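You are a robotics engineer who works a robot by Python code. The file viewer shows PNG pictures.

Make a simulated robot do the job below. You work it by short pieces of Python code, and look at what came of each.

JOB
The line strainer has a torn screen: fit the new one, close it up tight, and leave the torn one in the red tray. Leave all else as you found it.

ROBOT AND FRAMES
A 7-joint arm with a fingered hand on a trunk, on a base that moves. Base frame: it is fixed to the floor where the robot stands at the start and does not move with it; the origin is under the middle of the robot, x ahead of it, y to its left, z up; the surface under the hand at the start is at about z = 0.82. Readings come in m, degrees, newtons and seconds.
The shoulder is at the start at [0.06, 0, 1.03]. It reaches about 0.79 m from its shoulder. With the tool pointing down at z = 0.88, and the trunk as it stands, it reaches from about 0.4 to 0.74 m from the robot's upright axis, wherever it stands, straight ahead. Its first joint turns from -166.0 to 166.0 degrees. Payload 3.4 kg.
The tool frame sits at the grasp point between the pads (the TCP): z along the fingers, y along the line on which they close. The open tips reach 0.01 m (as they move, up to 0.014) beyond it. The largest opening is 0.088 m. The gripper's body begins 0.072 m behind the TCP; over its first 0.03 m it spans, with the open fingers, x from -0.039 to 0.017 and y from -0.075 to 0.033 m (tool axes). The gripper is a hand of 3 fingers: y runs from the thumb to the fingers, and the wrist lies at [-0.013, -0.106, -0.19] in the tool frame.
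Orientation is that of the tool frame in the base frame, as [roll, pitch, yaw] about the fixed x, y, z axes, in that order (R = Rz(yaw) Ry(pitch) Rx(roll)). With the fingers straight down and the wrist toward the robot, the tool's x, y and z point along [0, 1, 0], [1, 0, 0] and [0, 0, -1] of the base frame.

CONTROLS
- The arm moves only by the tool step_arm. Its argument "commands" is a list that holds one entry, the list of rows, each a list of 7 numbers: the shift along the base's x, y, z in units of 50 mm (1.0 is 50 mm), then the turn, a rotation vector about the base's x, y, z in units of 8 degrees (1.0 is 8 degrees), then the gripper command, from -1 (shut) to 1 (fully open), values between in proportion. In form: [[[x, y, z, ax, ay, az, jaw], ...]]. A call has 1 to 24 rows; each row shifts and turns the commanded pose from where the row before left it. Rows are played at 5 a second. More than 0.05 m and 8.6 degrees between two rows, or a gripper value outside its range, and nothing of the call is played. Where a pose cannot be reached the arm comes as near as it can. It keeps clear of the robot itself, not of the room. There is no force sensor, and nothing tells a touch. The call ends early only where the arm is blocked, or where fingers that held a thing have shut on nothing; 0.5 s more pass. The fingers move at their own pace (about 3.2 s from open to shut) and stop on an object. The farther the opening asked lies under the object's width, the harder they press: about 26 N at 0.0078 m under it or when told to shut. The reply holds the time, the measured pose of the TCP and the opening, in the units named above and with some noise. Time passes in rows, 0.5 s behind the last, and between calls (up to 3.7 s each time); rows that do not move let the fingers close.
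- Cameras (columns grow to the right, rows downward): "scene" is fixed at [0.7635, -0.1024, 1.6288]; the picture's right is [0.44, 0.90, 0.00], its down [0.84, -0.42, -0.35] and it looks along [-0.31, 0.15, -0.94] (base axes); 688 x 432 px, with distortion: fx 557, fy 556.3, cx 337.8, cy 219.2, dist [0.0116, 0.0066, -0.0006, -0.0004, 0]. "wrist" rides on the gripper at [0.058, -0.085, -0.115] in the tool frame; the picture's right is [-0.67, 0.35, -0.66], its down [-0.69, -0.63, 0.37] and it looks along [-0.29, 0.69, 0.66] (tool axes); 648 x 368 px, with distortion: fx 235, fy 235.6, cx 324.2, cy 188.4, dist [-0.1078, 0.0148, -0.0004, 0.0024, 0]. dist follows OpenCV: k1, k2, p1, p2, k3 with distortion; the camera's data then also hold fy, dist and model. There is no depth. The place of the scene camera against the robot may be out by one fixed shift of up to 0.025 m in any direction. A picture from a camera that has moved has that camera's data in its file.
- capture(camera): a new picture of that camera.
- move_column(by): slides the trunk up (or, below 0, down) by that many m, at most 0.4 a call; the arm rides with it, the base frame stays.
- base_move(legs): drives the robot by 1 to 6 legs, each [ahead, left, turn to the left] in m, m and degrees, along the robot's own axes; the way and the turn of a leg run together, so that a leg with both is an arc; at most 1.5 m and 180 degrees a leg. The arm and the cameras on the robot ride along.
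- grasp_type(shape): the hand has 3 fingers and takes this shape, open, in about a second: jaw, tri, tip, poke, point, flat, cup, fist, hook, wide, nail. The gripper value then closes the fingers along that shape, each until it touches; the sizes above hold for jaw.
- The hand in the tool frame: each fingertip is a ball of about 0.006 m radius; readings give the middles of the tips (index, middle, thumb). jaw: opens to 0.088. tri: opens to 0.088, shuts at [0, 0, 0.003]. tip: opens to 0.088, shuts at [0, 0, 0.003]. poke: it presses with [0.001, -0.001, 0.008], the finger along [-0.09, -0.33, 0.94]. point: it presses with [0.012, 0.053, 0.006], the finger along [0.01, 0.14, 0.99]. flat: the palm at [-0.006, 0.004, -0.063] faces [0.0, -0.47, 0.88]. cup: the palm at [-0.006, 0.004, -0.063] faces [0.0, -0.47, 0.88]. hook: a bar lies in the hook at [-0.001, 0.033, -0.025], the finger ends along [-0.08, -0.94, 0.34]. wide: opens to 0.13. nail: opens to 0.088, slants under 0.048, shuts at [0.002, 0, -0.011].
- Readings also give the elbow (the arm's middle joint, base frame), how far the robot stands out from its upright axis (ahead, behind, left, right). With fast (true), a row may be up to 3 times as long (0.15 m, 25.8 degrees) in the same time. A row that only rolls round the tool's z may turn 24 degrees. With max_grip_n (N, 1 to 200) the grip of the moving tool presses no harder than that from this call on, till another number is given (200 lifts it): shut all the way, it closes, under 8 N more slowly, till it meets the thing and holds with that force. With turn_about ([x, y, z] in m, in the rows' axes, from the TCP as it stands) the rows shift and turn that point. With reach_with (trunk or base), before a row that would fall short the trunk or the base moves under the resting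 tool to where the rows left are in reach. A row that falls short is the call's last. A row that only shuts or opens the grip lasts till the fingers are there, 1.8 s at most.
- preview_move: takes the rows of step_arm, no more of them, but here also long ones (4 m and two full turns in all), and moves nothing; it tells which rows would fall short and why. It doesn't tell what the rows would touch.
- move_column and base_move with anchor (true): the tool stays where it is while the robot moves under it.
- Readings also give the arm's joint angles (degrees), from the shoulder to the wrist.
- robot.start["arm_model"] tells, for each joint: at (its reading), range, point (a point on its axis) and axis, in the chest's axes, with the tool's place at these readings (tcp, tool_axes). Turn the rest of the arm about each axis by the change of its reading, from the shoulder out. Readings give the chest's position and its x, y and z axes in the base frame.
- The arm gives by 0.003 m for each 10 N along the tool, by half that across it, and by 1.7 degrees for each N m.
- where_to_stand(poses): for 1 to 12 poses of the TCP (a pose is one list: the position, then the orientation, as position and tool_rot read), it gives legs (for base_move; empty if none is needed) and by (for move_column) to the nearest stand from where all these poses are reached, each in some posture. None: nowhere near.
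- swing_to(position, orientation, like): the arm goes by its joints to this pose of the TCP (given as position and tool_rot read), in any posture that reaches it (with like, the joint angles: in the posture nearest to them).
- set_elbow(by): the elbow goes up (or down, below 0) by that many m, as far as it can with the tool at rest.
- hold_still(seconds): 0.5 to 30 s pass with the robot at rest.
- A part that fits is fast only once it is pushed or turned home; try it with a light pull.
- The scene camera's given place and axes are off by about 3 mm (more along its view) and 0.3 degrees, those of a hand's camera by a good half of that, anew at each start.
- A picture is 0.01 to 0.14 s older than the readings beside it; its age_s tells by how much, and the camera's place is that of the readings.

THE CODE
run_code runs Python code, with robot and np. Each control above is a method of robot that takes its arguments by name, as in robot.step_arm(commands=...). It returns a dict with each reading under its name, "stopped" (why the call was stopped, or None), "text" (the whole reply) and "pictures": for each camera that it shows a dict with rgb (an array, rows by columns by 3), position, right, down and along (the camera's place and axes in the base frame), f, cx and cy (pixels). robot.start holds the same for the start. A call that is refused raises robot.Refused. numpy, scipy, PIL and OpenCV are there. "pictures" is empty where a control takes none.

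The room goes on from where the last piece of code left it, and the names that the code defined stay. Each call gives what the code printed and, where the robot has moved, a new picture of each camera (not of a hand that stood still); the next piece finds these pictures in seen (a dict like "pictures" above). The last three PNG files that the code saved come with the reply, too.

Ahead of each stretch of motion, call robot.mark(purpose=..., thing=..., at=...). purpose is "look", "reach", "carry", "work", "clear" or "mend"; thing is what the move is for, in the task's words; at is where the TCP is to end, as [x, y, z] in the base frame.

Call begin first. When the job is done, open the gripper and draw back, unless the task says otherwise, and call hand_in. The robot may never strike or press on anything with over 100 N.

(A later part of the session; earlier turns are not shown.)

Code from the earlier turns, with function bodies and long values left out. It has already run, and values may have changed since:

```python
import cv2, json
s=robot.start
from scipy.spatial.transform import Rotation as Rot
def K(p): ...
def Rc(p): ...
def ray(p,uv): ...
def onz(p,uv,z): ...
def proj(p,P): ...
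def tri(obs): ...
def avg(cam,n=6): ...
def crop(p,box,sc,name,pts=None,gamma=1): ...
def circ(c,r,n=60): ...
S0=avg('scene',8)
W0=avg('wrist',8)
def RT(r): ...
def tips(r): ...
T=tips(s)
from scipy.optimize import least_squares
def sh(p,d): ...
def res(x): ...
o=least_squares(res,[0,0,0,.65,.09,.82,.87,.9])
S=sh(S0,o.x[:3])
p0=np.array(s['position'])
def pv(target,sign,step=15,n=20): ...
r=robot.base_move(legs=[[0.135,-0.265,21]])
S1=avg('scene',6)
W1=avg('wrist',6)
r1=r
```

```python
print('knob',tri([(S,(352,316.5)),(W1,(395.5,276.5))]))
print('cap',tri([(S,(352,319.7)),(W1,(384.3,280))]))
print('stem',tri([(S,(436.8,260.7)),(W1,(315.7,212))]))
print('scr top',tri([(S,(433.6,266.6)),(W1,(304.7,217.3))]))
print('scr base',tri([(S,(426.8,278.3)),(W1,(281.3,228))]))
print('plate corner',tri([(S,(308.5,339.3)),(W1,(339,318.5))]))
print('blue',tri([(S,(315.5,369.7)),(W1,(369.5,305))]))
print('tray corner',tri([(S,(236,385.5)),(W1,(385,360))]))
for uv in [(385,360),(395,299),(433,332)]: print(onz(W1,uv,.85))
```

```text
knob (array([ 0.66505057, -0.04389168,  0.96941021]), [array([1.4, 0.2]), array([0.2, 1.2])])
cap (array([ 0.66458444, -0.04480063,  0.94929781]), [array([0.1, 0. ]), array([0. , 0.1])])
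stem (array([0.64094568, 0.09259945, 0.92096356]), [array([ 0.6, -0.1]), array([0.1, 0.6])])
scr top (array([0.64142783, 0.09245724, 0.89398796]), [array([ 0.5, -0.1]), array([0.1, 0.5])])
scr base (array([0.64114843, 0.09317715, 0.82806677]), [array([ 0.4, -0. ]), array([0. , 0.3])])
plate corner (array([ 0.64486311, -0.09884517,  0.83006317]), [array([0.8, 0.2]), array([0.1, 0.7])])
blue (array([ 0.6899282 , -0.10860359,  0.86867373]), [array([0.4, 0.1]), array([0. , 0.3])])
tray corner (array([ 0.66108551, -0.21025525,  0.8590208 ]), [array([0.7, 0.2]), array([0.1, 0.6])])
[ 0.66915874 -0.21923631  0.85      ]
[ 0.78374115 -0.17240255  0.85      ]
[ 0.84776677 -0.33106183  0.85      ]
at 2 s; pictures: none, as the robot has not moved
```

```python
def Rdown(yaw): return Rot.from_euler('xyz',[180,0,yaw],degrees=True)
cmd={'p':np.array(r1['position']),'yaw':111.0,'g':1.0}
LOG=[]
def ease(n,ramp=2):
    w=np.minimum(1,np.minimum(np.arange(1,n+1),np.arange(n,0,-1))/(ramp+1.)); return np.cumsum(w)/w.sum()
def seg(p0,y0,p1,y1,g0,g1,v=.03,w=8.,ramp=2):
    p0=np.array(p0,float);p1=np.array(p1,float);n=1
    while True:
        e=ease(n,ramp);m=np.diff(np.r_[0,e]).max()
        if m*np.linalg.norm(p1-p0)<=v+1e-9 and m*abs(y1-y0)<=w+1e-9: break
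        n+=1
    return [(p0+(p1-p0)*t,y0+(y1-y0)*t,g0+(g1-g0)*t) for t in e]
def torows(way):
    p,y=cmd['p'],cmd['yaw'];rows=[]
    for q,yy,g in way:
        rows.append([float(a) for a in list((np.array(q)-p)/.05)+[0,0,(yy-y)/8,np.clip(g,-1,1)]]);p,y=np.array(q),yy
    return rows
def show(r):
    print({k:r[k] for k in('t','position','tool_rot','opening','fingertips','joint angles','stopped')})
def play(way,**kw):
    global last
    for i in range(0,len(way),24):
        w=way[i:i+24]
        r=robot.step_arm(commands=[torows(w)],**kw); last=r; LOG.append(r)
        cmd.update(p=np.array(w[-1][0]),yaw=w[-1][1],g=w[-1][2])
        show(r)
        if r['stopped'] or 'short' in r['text']:
            print(r['text']); raise RuntimeError('stopped')
    print('cmd',cmd)
    return r
def go(p=None,yaw=None,g=None,v=.03,w=8.,ramp=2,**kw):
    p=cmd['p'] if p is None else p; yaw=cmd['yaw'] if yaw is None else yaw; g=cmd['g'] if g is None else g
    return play(seg(cmd['p'],cmd['yaw'],p,yaw,cmd['g'],g,v,w,ramp),**kw)
def prev(way): print(robot.preview_move(commands=[torows(way)])['text'].split('\n')[0])
C=np.array([.6646,-.0448])
prev([([*C,1.0],-19,1),([*C,.942],-19,1)]+[([*C,.942],-19+15*i,1) for i in range(1,21)])
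robot.mark(purpose="reach",thing="line strainer's cap",at=[*C,.942])
r2=go([*C,1.0],-19)
S2=avg('scene',6);W2=avg('wrist',6)
crop(W2,(170,170,370,368),5,'a.png')
```

```text
would fall short: row 21, 22 (row 21: joint 6 at its end (1 is at the shoulder); short by 0.002 m and 8.0 degrees; no clear posture reaches the last pose from here; it does with the base 0.1 m ahead and 0.0 to the left; it does with the tool turned by [3.0, -15.0, 0.0] degrees about the base axes; with reach_with the robot looks for a place from which the rows are in reach)
{'t': 6.7, 'position': [0.6637, -0.0453, 1.0016], 'tool_rot': [179.8, 0.2, -18.9], 'opening': 0.0878, 'fingertips': [[0.0042, 0.0494, 0.0019], [-0.0091, 0.0496, 0.0027], [-0.0001, -0.0495, 0.0016]], 'joint angles': [-14.3, 47.2, -10.1, 47.9, -19.0, 112.0, 132.5], 'stopped': None}
cmd {'p': array([ 0.6646, -0.0448,  1.    ]), 'yaw': np.float64(-19.0), 'g': np.float64(1.0)}
at 7 s; pictures: scene, wrist, a.png
```

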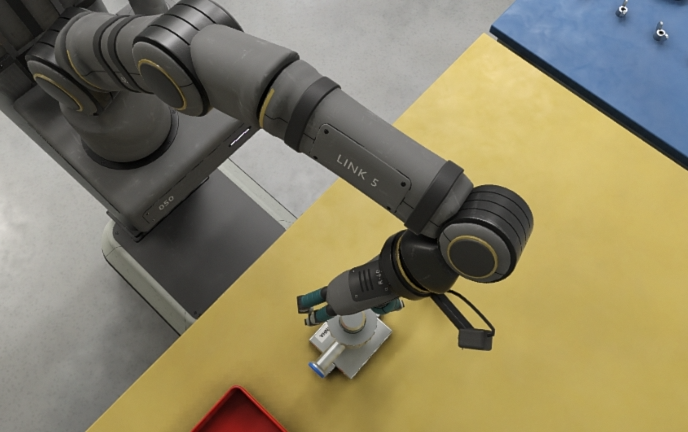

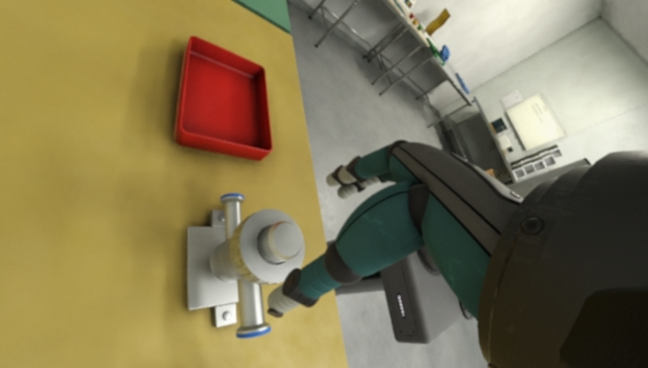

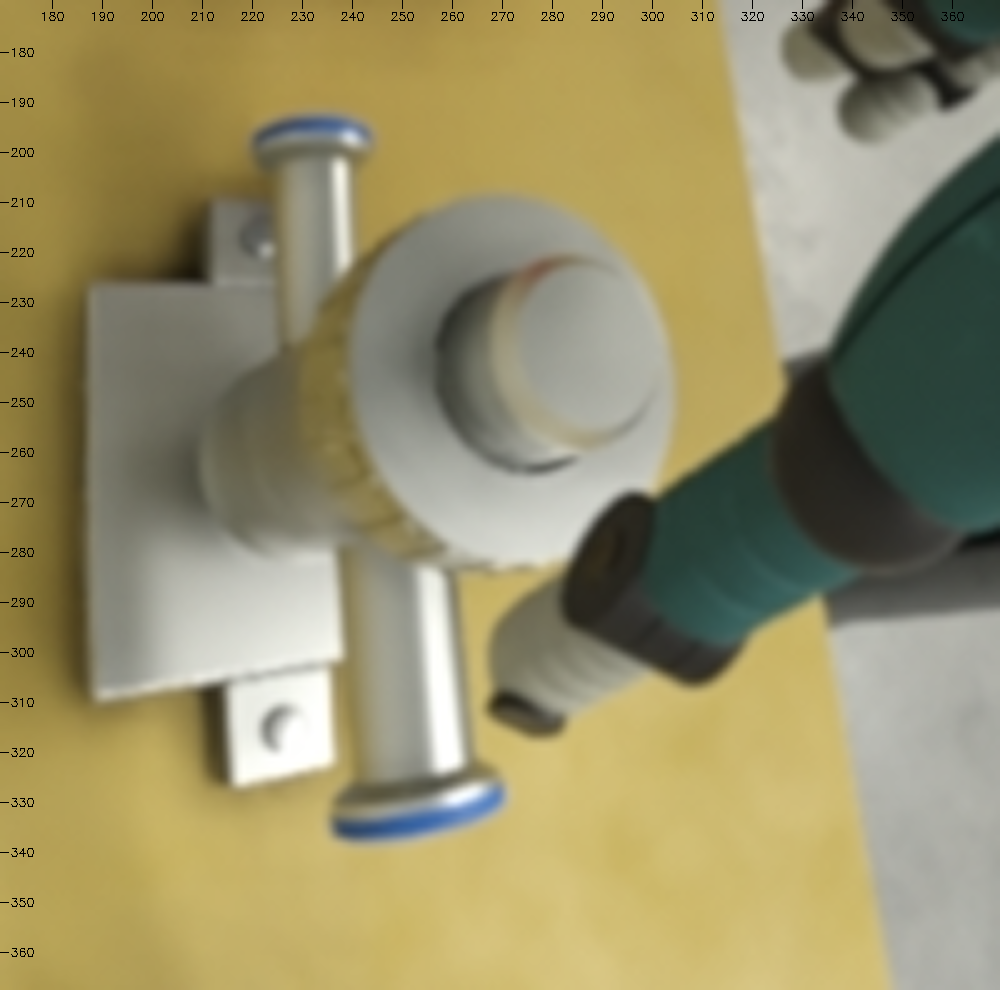

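```python
def cres(p,uvs,c,r):
    # signed pixel distance of points from a projected level circle
    e=proj(p,circ(c,r,720));out=[]
    cen=e.mean(0)
    for uv in np.array(uvs,float):
        i=np.argmin(((e-uv)**2).sum(1));t=e[(i+1)%720]-e[i-1];n=np.array([t[1],-t[0]]);n/=np.linalg.norm(n)
        if n@(e[i]-cen)<0:n=-n
        out.append((uv-e[i])@n)
    return out
def px(pts,box,sc): return np.array(pts,float)/sc+np.array(box[:2])-.5
e2=px([(350,360),(365,285),(420,220),(500,194),(580,215),(645,290),(675,390),(665,465),(550,562),(500,567),(440,545),(385,480)],(170,170),5)
e1=px([(585,230),(602,305),(640,378),(695,410),(750,385),(775,320)],(300,250),8)
es=px([(280,500),(335,340),(525,257),(680,312),(772,490),(720,660),(530,750),(345,670)],(300,270),10)
def f(x): return np.r_[cres(W2,e2,x[:3],x[3]),cres(W1,e1,x[:3],x[3]),cres(S,es,x[:3],x[3])]
oc=least_squares(f,[.6646,-.0448,.949,.03],diff_step=1e-4);print(oc.x.round(4),oc.fun.round(1))
c=oc.x
crop(W2,(200,195,315,300),9,'a.png',np.r_[circ(c[:3],c[3]),circ(c[:3]-[0,0,.018],c[3]),circ(c[:3]+[0,0,.02],.013)])
for uv in [(193,37),(263,67),(270,155),(181,129)]: print(onz(W2,uv,.855))
print(tri([(S,(236,385.5)),(W1,(385,360)),(W2,(270,155))]))
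print(tri([(S,(351,378.3)),(W2,(187.5,226))]),tri([(S,(392,330.5)),(W2,(188.5,309.5))]))
```

```text
[ 0.665  -0.0466  0.9516  0.0295] [-0.2  0.6  0.7  1.1  1.4  0.  -0.  -0.  -1.5 -0.5 -0.  -1.1  1.2  0.7
  0.5 -0.9 -1.7 -1.2 -1.1  0.2  1.   1.5  1.3  0.6 -0.8 -1.3]
[ 0.83533704 -0.3296852   0.855     ]
[ 0.72464948 -0.37773332  0.855     ]
[ 0.65851328 -0.20805556  0.855     ]
[ 0.77415271 -0.17116028  0.855     ]
(array([ 0.66025429, -0.20903066,  0.85793558]), [array([ 1.4, -0.7]), array([-0.9,  0.4]), array([ 0.2, -2. ])])
(array([ 0.71869215, -0.07094365,  0.84307763]), [array([0.1, 0.2]), array([0.2, 0.1])]) (array([0.68762457, 0.00796361, 0.84579468]), [array([-0. ,  0.6]), array([0.6, 0.6])])
at 7 s; pictures: a.png
```

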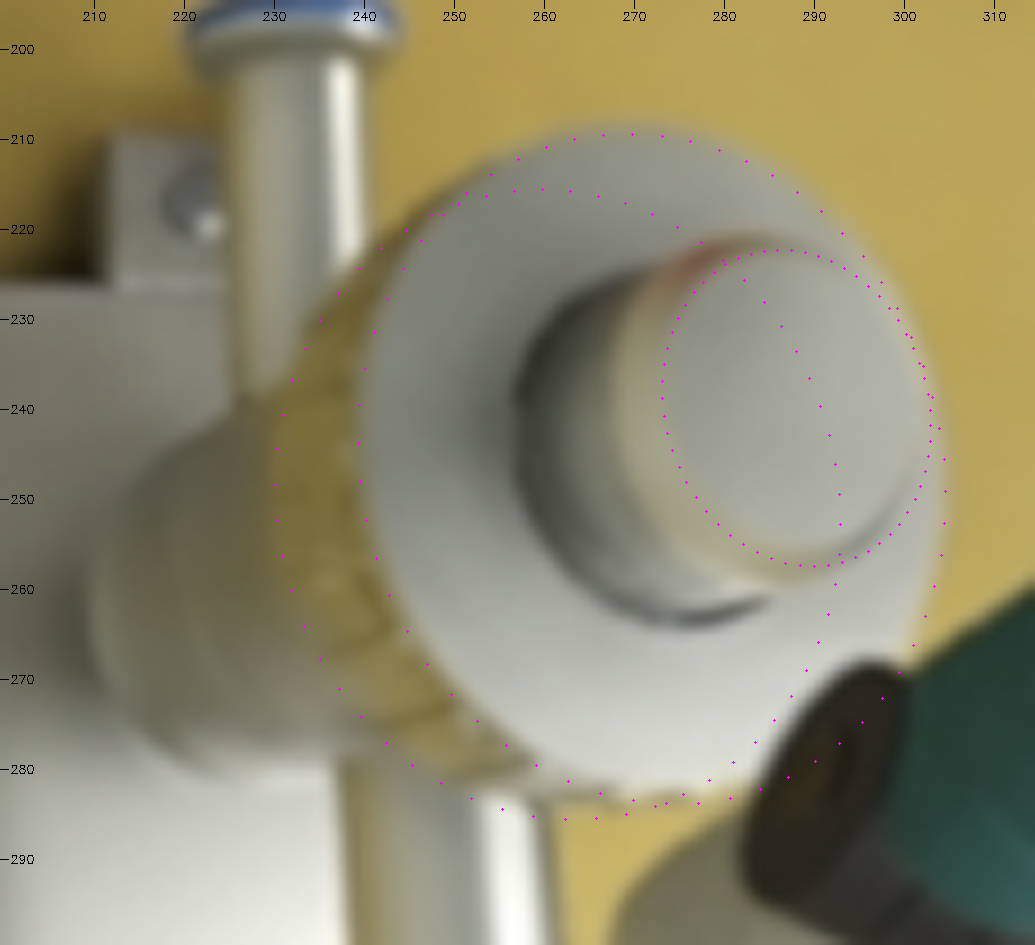

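```python
C=np.array([.665,-.046])
r3=go([*C,.9485],g=.8,v=.015)
S3=avg('scene',6);W3=avg('wrist',6)
crop(W3,(240,150,400,320),6,'a.png',np.r_[circ(c[:3],c[3]),tips(r3)])
crop(sh(S3,o.x[:3]),(290,260,420,385),8,'b.png',np.r_[circ(c[:3],c[3]),tips(r3)])
```

```text
{'t': 8.7, 'position': [0.6657, -0.0469, 0.9489], 'tool_rot': [179.8, 0.1, -18.9], 'opening': 0.0774, 'fingertips': [[0.0054, 0.0453, 0.0031], [-0.0094, 0.0465, 0.003], [-0.0009, -0.0462, 0.0018]], 'joint angles': [-14.7, 48.0, -10.0, 56.0, -17.8, 103.7, 136.0], 'stopped': None}
cmd {'p': array([ 0.665 , -0.046 ,  0.9485]), 'yaw': np.float64(-19.0), 'g': np.float64(0.8)}
at 9 s; pictures: scene, wrist, a.png, b.png
```

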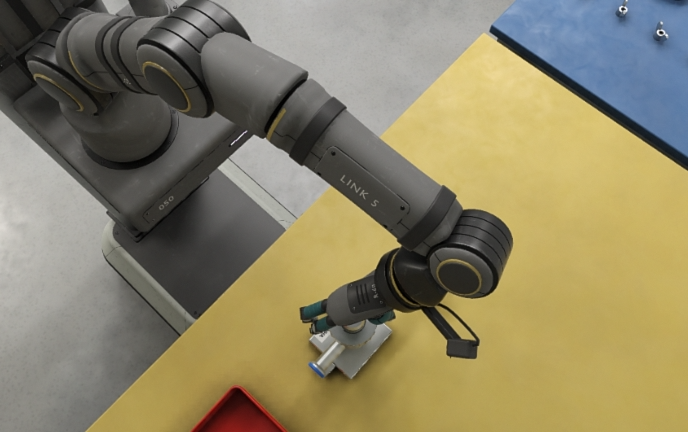

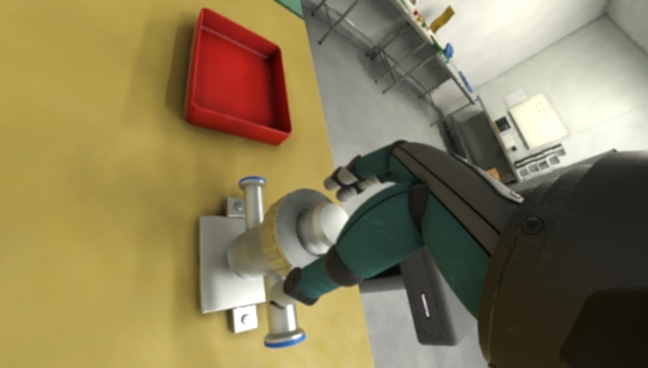

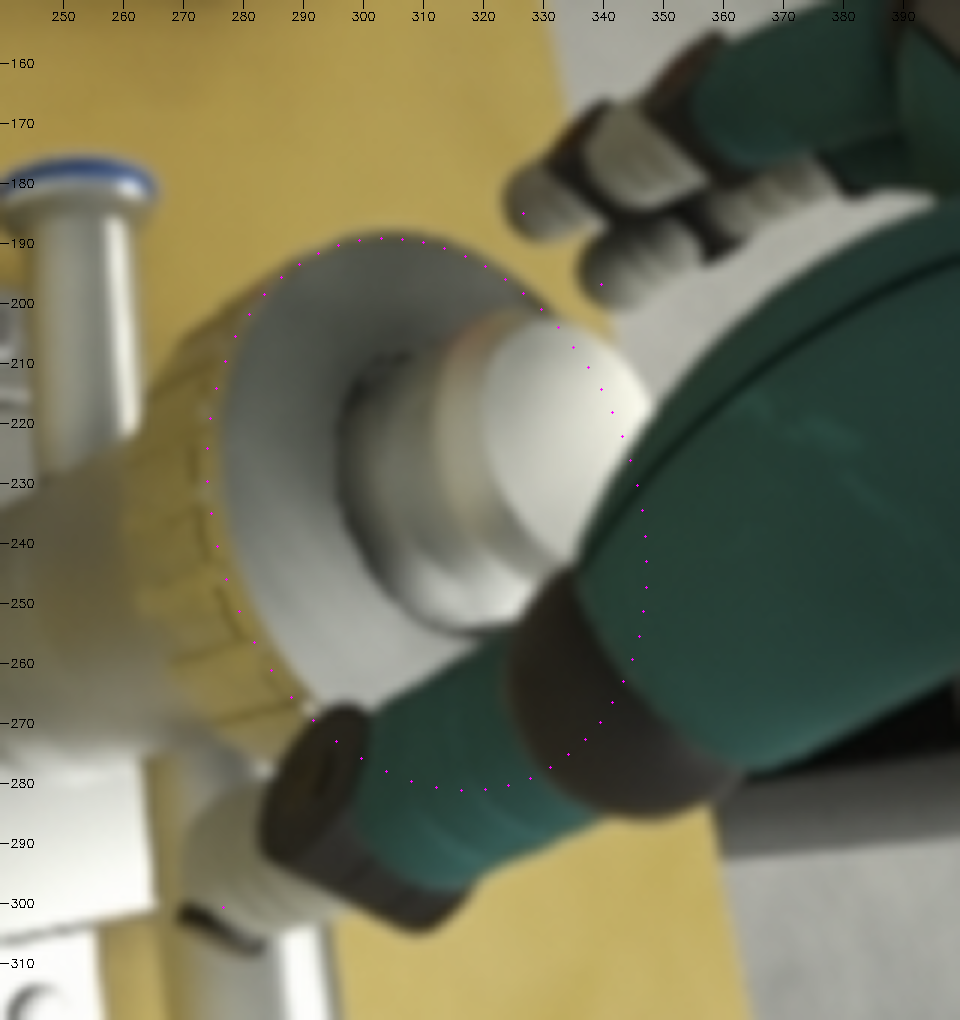

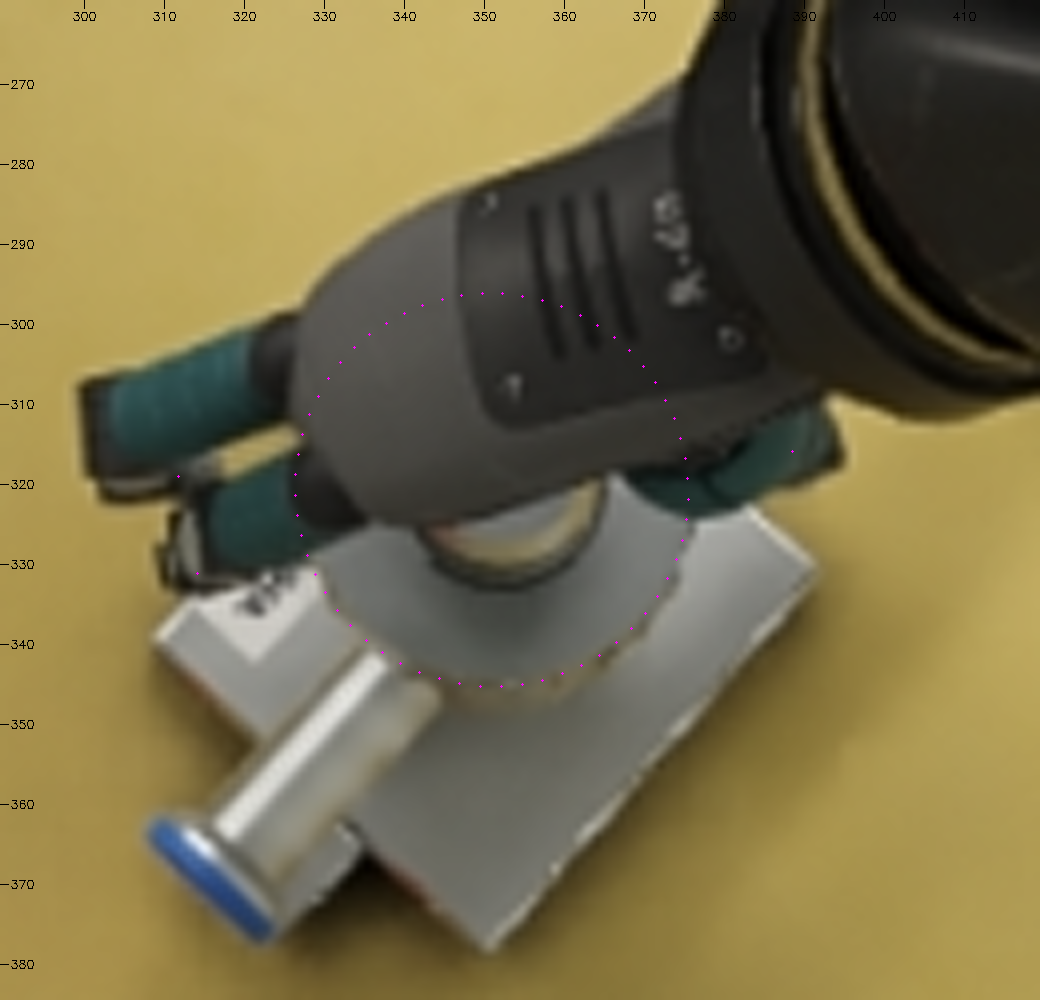

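```python
crop(W3,(190,165,315,355),6,'a.png')
crop(W2,(180,185,280,345),7,'b.png')
for _ in range(4):
    q=robot.capture(camera='wrist')['pictures']['wrist'];print(q['position'],q['along'])
```

```text
[0.7465 0.014  1.0637] [-0.4945 -0.5665 -0.6592]
[0.7465 0.014  1.0637] [-0.4945 -0.5665 -0.6592]
[0.7465 0.014  1.0637] [-0.4945 -0.5665 -0.6592]
[0.7465 0.014  1.0637] [-0.4945 -0.5665 -0.6592]
at 9 s; pictures: a.png, b.png
```

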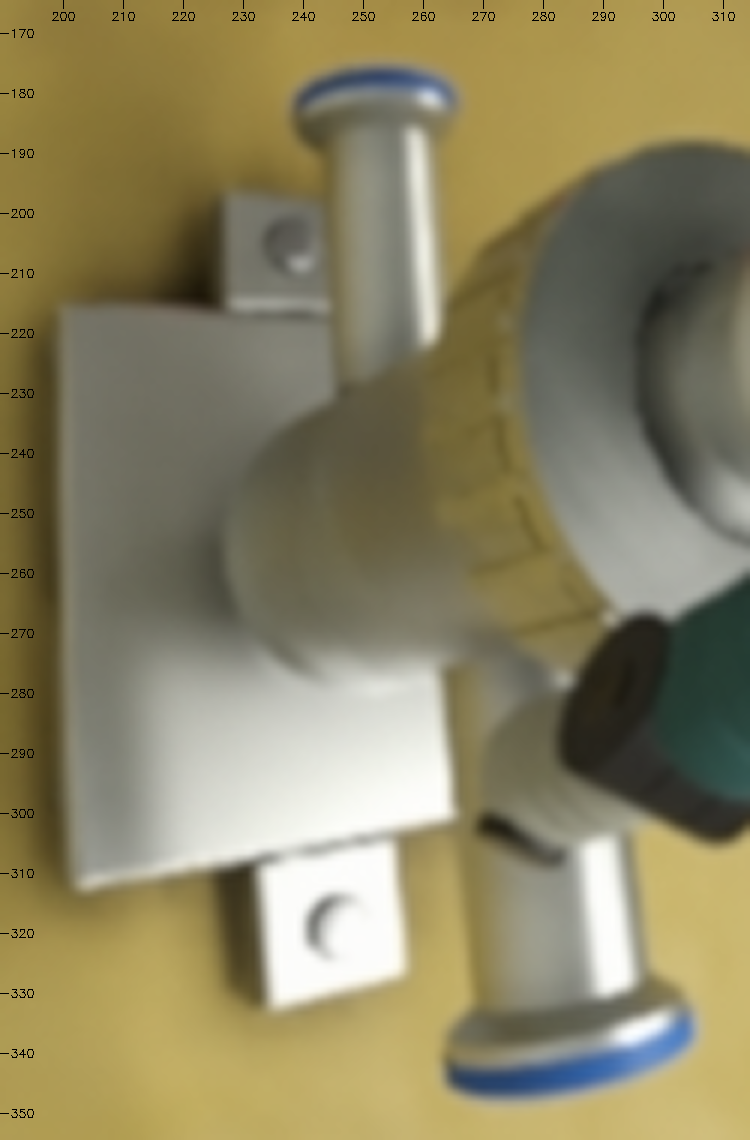

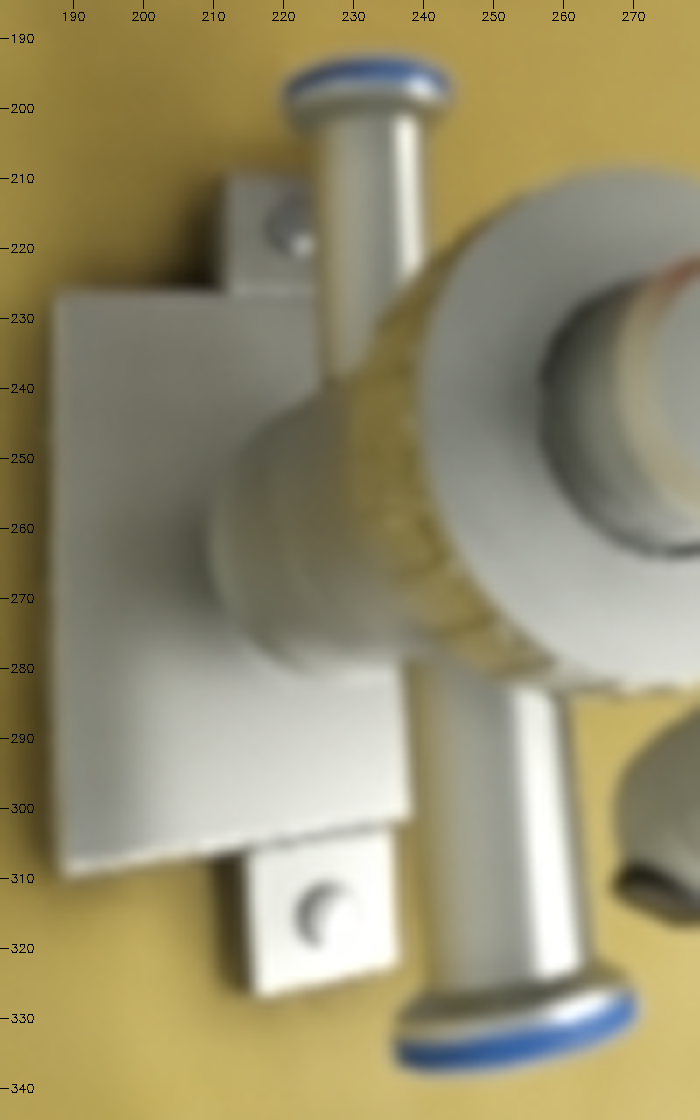

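```python
def adj(p,d):
    q=dict(p);R=Rc(p);q['position']=np.array(p['position'])+R.T@d[:3]
    R2=Rot.from_rotvec(d[3:6]).as_matrix()@R;q['right'],q['down'],q['along']=R2;return q
e3=px([(225,470),(240,345),(300,265),(395,231),(480,258),(540,305),(240,580),(285,675)],(240,150),6)
V={'S':S0,'W0':W0,'W1':W1,'W2':W2,'W3':W3}
PTS={'c2':{'S':(350.8,378.5),'W2':(186.8,225.8),'W3':(199,215)},
     'c3':{'S':(392,330.5),'W2':(187.8,310),'W3':(201.5,313)},
     'c1':{'S':(308.3,339.3),'W1':(339.3,318.8)},
     'l1':{'S':(387.3,305),'W2':(215.3,327.2),'W3':(233.8,333.2)},
     'tray':{'S':(236,385.5),'W1':(385,360),'W2':(269.5,154)}}
CIR={'S':es,'W1':e1,'W2':e2,'W3':e3}
names=list(PTS)
def cams(x):
    out={};i=0
    for k,p in V.items():
        if k=='S': out[k]=adj(p,x[:6])
        else:
            out[k]=adj(p,x[6:12]+x[21+3*len(names)+6*i:][:6]);i+=1
    return out
def fb(x):
    cm=cams(x);r=[]
    r+=list(x[:3]/.015)+list(x[3:6]/.005)+list(x[6:9]/.0018)+list(x[9:12]/.003)
    for k,e in CIR.items(): r+=list(np.array(cres(cm[k],e,x[12:15],x[15]))/.7)
    B=[x[16],x[17],x[18]];Tp=[x[16],x[17],x[19]];St=[x[16],x[17],x[20]]
    r+=list((proj(cm['S'],[B,Tp,St])-np.array([[426.8,278.3],[433.6,266.6],[436.8,260.7]])).ravel()/.5)
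    r+=list((proj(cm['W0'],[B,Tp])-np.array([[319.3,207.7],[341.2,197.7]])).ravel()/.8)
    r+=list((proj(cm['W1'],[B,Tp,St])-np.array([[281.3,228],[304.7,217.3],[315.7,212]])).ravel()/.5)
    r+=list((proj(cm['S'],T[1:])-np.array([[450.7,80.3],[416.6,16.3]])).ravel()/.8)
    r+=list((proj(cm['S'],tips(r1)[1:])-np.array([[430.8,159.3],[370.5,102.6]])).ravel()/.8)
    r+=list((proj(adj(W0,x[6:12]),T[:2])-np.array([[332.3,179.8],[343.5,192.3]])).ravel()/1.)
    for i,n in enumerate(names):
        for k,uv in PTS[n].items(): r+=list((proj(cm[k],x[21+3*i:24+3*i])[0]-uv)/(1.2 if n=='tray' else .6))
    ex=x[21+3*len(names):].reshape(-1,6);r+=list((ex[:,:3]/.0005).ravel())+list((ex[:,3:]/.002).ravel())
    return np.array(r)
x0=np.r_[np.zeros(12),c,.641,.0925,.828,.893,.921,np.concatenate([tri([((S if k=='S' else V[k]),uv) for k,uv in PTS[n].items()])[0] for n in names]),np.zeros(6*(len(V)-1))]
ob=least_squares(fb,x0,x_scale=.001);X=ob.x
sd=np.sqrt(np.diag(np.linalg.inv(ob.jac.T@ob.jac)))
np.set_printoptions(suppress=True,precision=4,linewidth=150)
print(X[:6],X[6:12],'\ncap',X[12:16],sd[12:16],'\nscreen',X[16:21],sd[16:21]);print(X[21:21+3*len(names)].reshape(-1,3));print(ob.fun.round(1))
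```

```text
[-0.0097  0.0077  0.0051  0.0018  0.0005 -0.003 ] [-0.0007  0.0012 -0.0018  0.0003 -0.0007  0.0014] 
cap [ 0.6644 -0.046   0.9504  0.0298] [0.0006 0.0006 0.0011 0.0002] 
screen [0.6413 0.0917 0.8261 0.8915 0.9189] [0.0007 0.0006 0.0019 0.0015 0.0015]
[[ 0.7184 -0.0722  0.8325]
 [ 0.686   0.0093  0.833 ]
 [ 0.6443 -0.1011  0.8295]
 [ 0.6516  0.02    0.8303]
 [ 0.6598 -0.2117  0.8553]]
[-0.6  0.5  0.3  0.4  0.1 -0.6 -0.4  0.7 -1.   0.1 -0.2  0.5 -0.6 -0.1 -0.4 -0.1  0.2  0.5  0.1 -0.2  0.   0.1  0.7  0.3  0.   0.  -0.1  0.5  0.1
  0.5  1.1 -0.5 -0.1  0.3 -1.   0.6  1.1 -0.7 -1.8 -0.3 -0.   0.8 -0.4 -1.1 -0.2  1.  -0.5  0.1  0.3 -0.4  0.6  0.2 -0.4  0.4  0.4 -0.7  0.7  0.2
 -0.6  0.3  0.1  0.3 -0.7 -1.3  0.1 -0.   0.5  0.3  0.9  1.3  0.6  0.3 -0.5 -0.5  0.   0.3 -0.1  0.4  0.2 -0.2  0.  -0.3 -0.1 -0.7 -0.1  0.5  0.2
  0.   0.   0.3 -0.5  1.   0.4 -0.1 -0.   0.7  0.7 -0.3 -1.4 -0.   0.5 -1.7  0.  -0.1 -0.   0.   0.2  0.1  0.5  0.3  0.3 -0.7 -0.1 -0.7 -0.2  0.
  0.   0.3  0.1 -0.  -0.3 -0.7  0.1  0.4  0.4  0.3]
at 9 s; pictures: none, as the robot has not moved
```

```python
C=np.array([.6644,-.0457])
SA=lambda p: adj(p,X[:6])
WA=lambda p: adj(p,X[6:12])
def tcp_for(xy,z,yaw,off=(-.0012,0,0)):
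    return np.r_[xy,z]-Rdown(yaw).apply(off)
def look(n=5): return SA(avg('scene',n)),WA(avg('wrist',n))
p=tcp_for(C,.9455,-19)
r4=play([(p,-19,.7),(p,-19,-1)])
S4,W4=look()
crop(W4,(240,150,400,320),6,'a.png',np.r_[circ(X[12:15],X[15]),tips(r4)])
```

```text
{'t': 10.7, 'position': [0.6659, -0.0477, 0.9466], 'tool_rot': [-180.0, 0.0, -18.8], 'opening': 0.0503, 'fingertips': [[0.0049, 0.0308, 0.0037], [-0.0106, 0.0315, 0.003], [-0.0003, -0.0335, 0.0026]], 'joint angles': [-14.6, 48.4, -10.0, 55.9, -17.8, 103.4, 135.9], 'stopped': None}
cmd {'p': array([ 0.6655, -0.0461,  0.9455]), 'yaw': -19, 'g': -1}
at 11 s; pictures: scene, wrist, a.png
```

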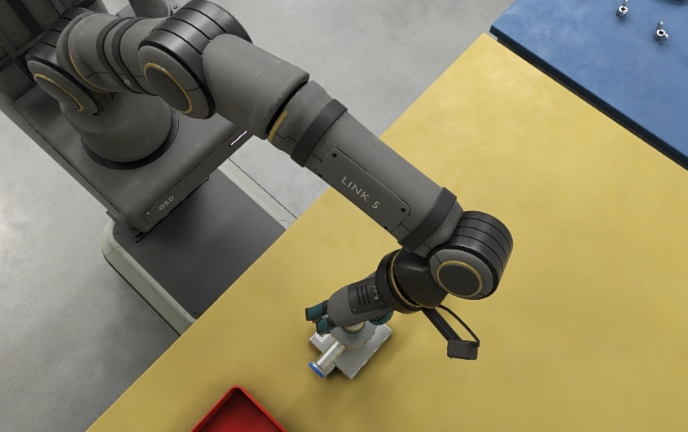

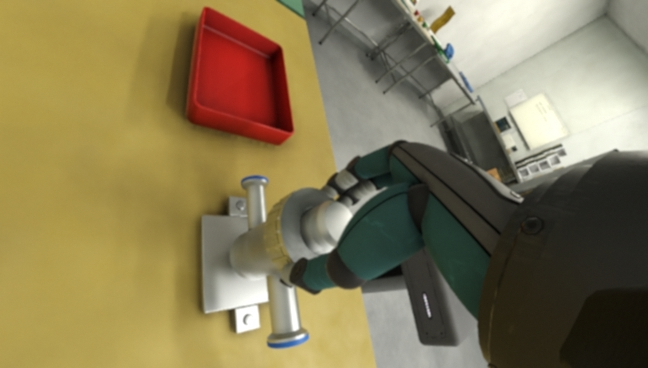

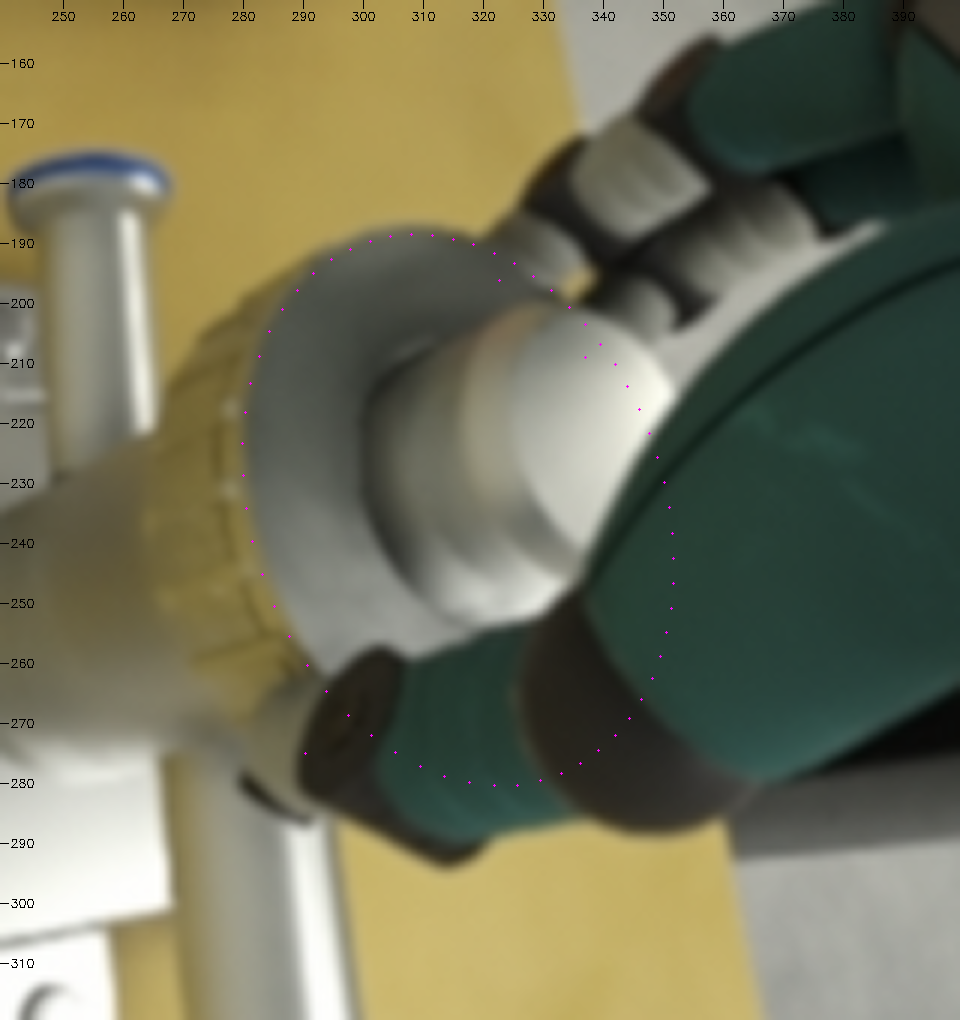

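```python
cmd['p']=cmd['p']+[0,-.001,.001]
C=np.array([.6646,-.0462]); OFFC=(-.0012,-.0006,0)
def screw(y1,dz,w=8.,ramp=2,g=-1,off=None,**kw):
    off=OFFC if off is None else off
    y0=cmd['yaw'];z0=cmd['p'][2]
    way=[(tcp_for(C,q[2],y,off),y,g) for q,y,_ in seg([0,0,z0],y0,[0,0,z0+dz],y1,g,g,w=w,ramp=ramp)]
    return play(way,**kw)
robot.mark(purpose="work",thing="line strainer's cap (unscrew)",at=[*C,.949])
r5=screw(78,.0008)
S5,W5=look()
crop(W5,(240,150,400,320),6,'a.png',np.r_[circ(X[12:15],X[15]),tips(r5)])
crop(S5,(290,260,420,385),8,'b.png',np.r_[circ(X[12:15],X[15]),tips(r5)])
```

```text
{'t': 14.1, 'position': [0.6657, -0.0452, 0.9474], 'tool_rot': [-179.9, 0.2, 77.6], 'opening': 0.0463, 'fingertips': [[0.0056, 0.0311, 0.002], [-0.0087, 0.0311, 0.0023], [-0.0003, -0.0335, 0.0026]], 'joint angles': [-10.4, 12.6, -3.5, 110.1, -41.4, 35.2, 70.3], 'stopped': None}
cmd {'p': array([ 0.6654, -0.0452,  0.9473]), 'yaw': np.float64(78.0), 'g': -1}
at 14 s; pictures: scene, wrist, a.png, b.png
```

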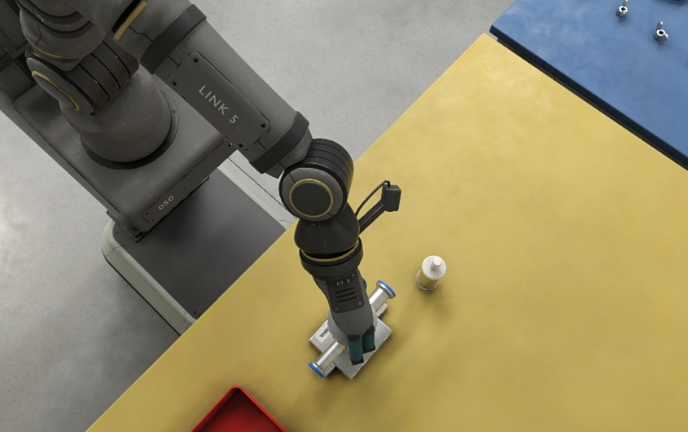

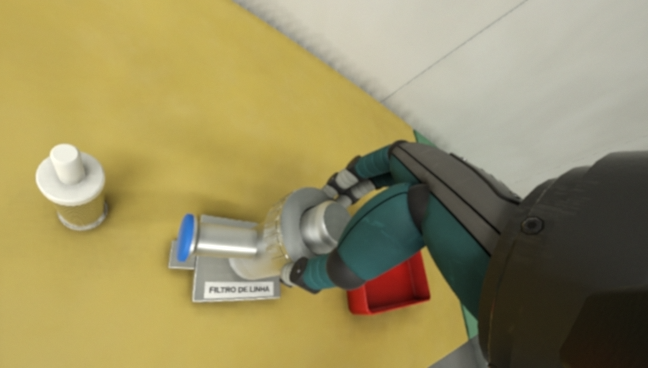

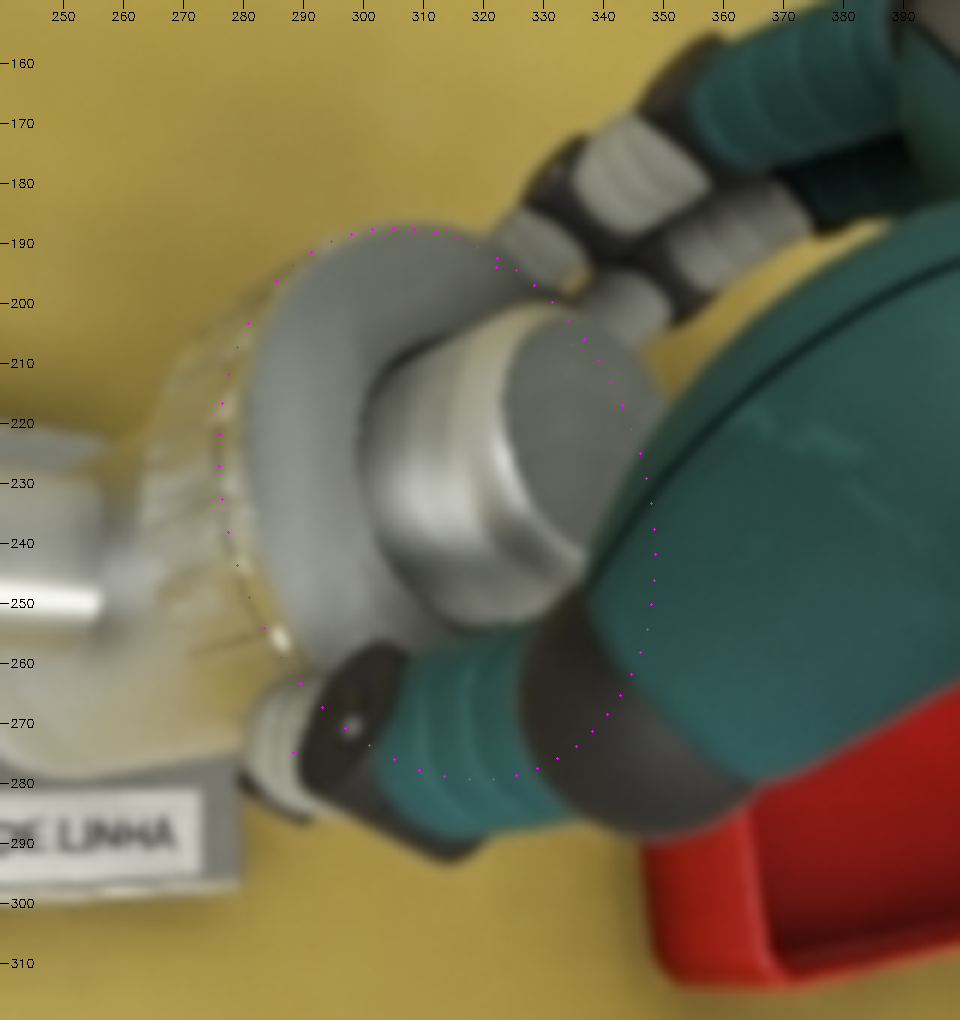

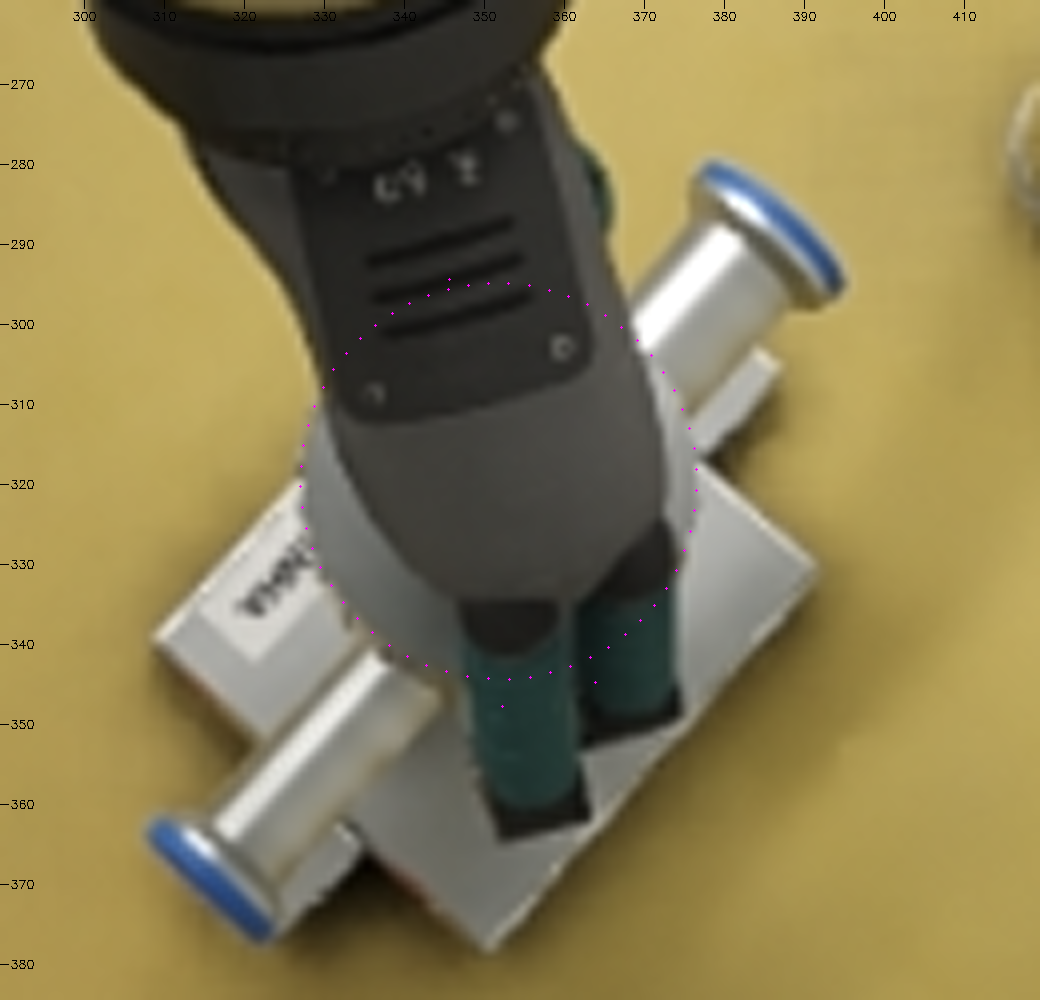

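```python
prev([([*C,.948],78+12*i,-1) for i in range(1,17)])
r6=screw(243,.0016)
S6,W6=look()
crop(W6,(240,150,400,320),6,'a.png',np.r_[circ(X[12:15],X[15]),tips(r6)])
crop(S6,(290,260,420,385),8,'b.png',np.r_[circ(X[12:15],X[15]),tips(r6)])
crop(W5,(25,135,125,240),9,'c.png',np.r_[circ([X[16],X[17],X[18]],.016),circ([X[16],X[17],X[19]],.016),circ([X[16],X[17],X[20]],.0055)])
```

```text
would fall short: row 16 (row 16: joint 6 at its end (1 is at the shoulder); short by 0.002 m and 13.0 degrees; the last pose is in reach with the trunk moved by 0.05 m; with reach_with the robot looks for a place from which the rows are in reach)
{'t': 19.2, 'position': [0.664, -0.0476, 0.9506], 'tool_rot': [-179.8, 0.2, -117.2], 'opening': 0.0464, 'fingertips': [[0.0039, 0.0307, 0.0028], [-0.0103, 0.0318, 0.003], [0.0013, -0.0336, 0.0035]], 'joint angles': [24.1, 59.1, 41.5, 45.3, -4.9, 106.5, -124.7], 'stopped': None}
cmd {'p': array([ 0.6635, -0.047 ,  0.9489]), 'yaw': np.float64(243.0), 'g': -1}
at 19 s; pictures: scene, wrist, a.png, b.png, c.png
```

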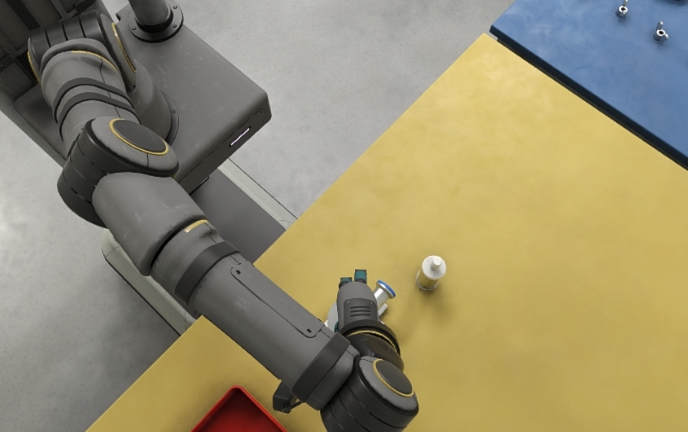

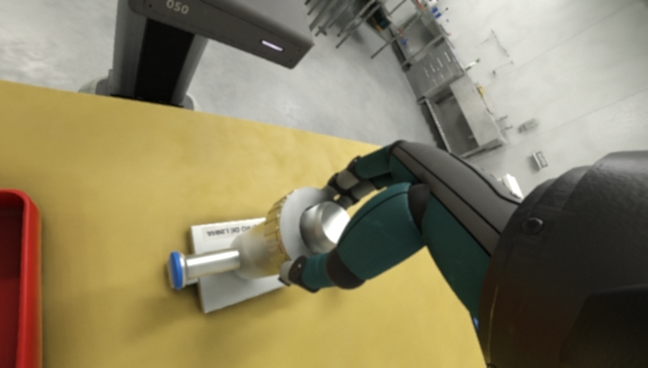

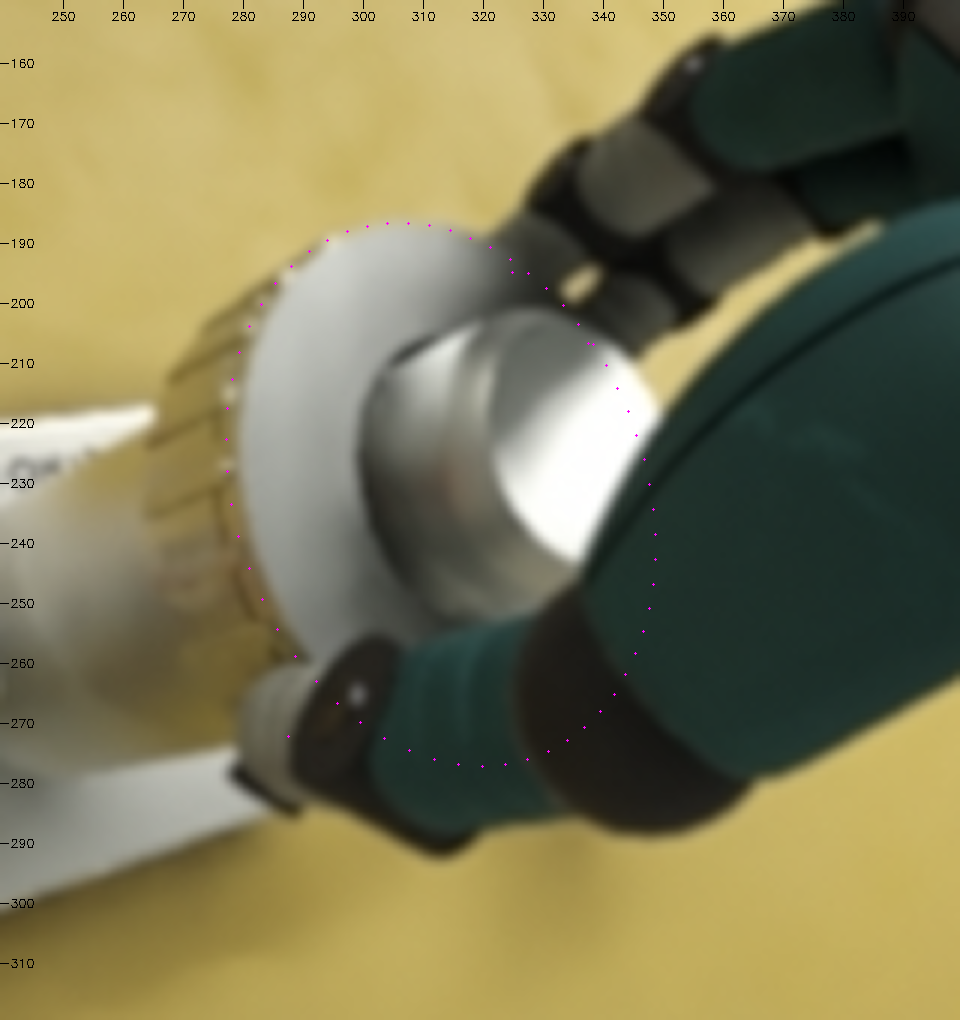

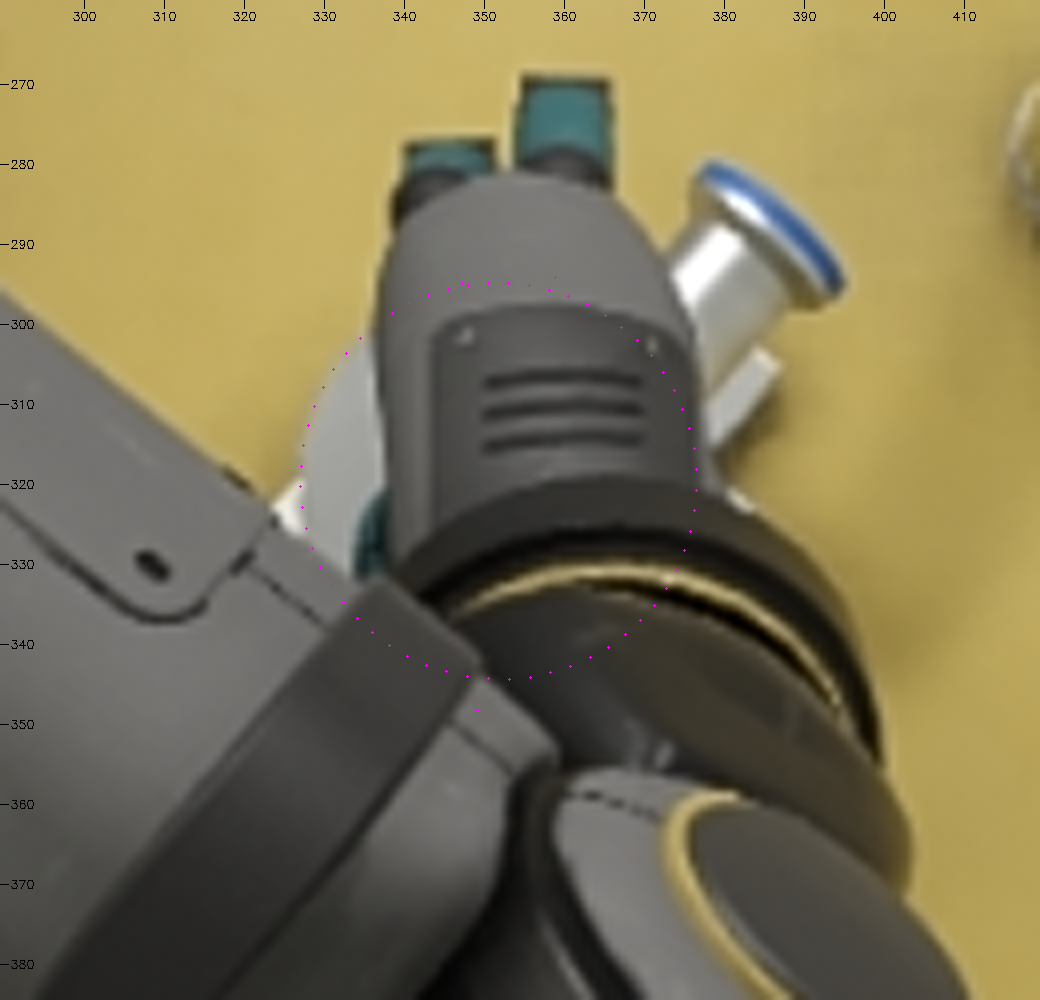

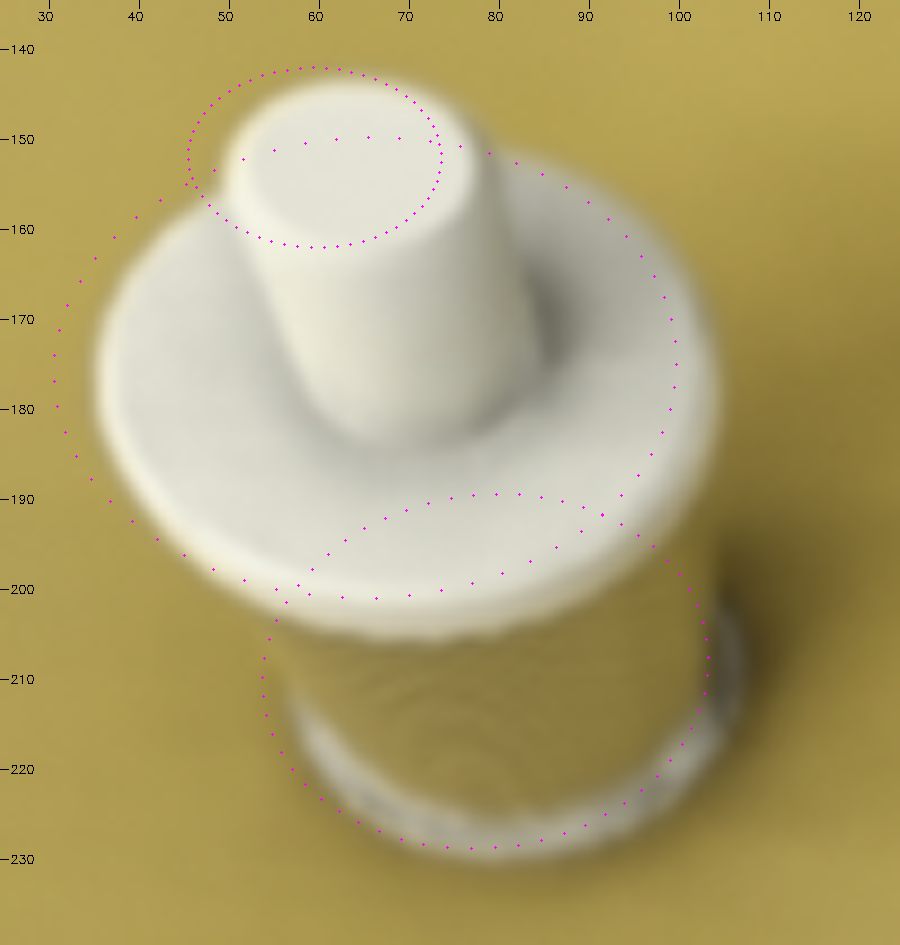

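```python
r7=go(cmd['p']+[0,0,.004],v=.002,ramp=0)
S7,W7=look()
def shift(a,b,box):
    x0,y0,x1,y1=box
    A=cv2.cvtColor(a['rgb'],cv2.COLOR_RGB2GRAY).astype(np.float32);B=cv2.cvtColor(b['rgb'],cv2.COLOR_RGB2GRAY).astype(np.float32)
    M=np.array([[1,0,x0],[0,1,y0]],np.float32)
    cc,M=cv2.findTransformECC(A[y0:y1,x0:x1],B,M,cv2.MOTION_TRANSLATION,(3,200,1e-6),None,1)
    return np.round(M[:,2]-[x0,y0],2),round(cc,3)
print('pipe',shift(W6,W7,(160,215,232,320)),'cap',shift(W6,W7,(272,182,318,255)))
P=np.array([.69,-.1086,.87]);print('per 4 mm',proj(W6,P-[0,0,.004])-proj(W6,P),proj(W6,X[12:15]-[0,0,.004])-proj(W6,X[12:15]))
crop(W7,(240,150,400,320),6,'a.png',np.r_[circ(X[12:15],X[15]),tips(r7)])
```

```text
{'t': 19.9, 'position': [0.6641, -0.0477, 0.9511], 'tool_rot': [-179.9, 0.1, -117.2], 'opening': 0.0464, 'fingertips': [[0.0042, 0.0306, 0.0027], [-0.0103, 0.0318, 0.003], [-0.0003, -0.0326, 0.0033]], 'joint angles': [24.0, 59.1, 41.4, 45.1, -4.9, 106.8, -124.7], 'stopped': None}
cmd {'p': array([ 0.6635, -0.047 ,  0.9529]), 'yaw': np.float64(243.0), 'g': np.float64(-1.0)}
pipe (array([0.13, 0.29]), 0.999) cap (array([-0.22,  0.27]), 0.997)
per 4 mm [[-1.0549  0.5695]] [[-3.848   1.4523]]
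at 20 s; pictures: scene, wrist, a.png
```

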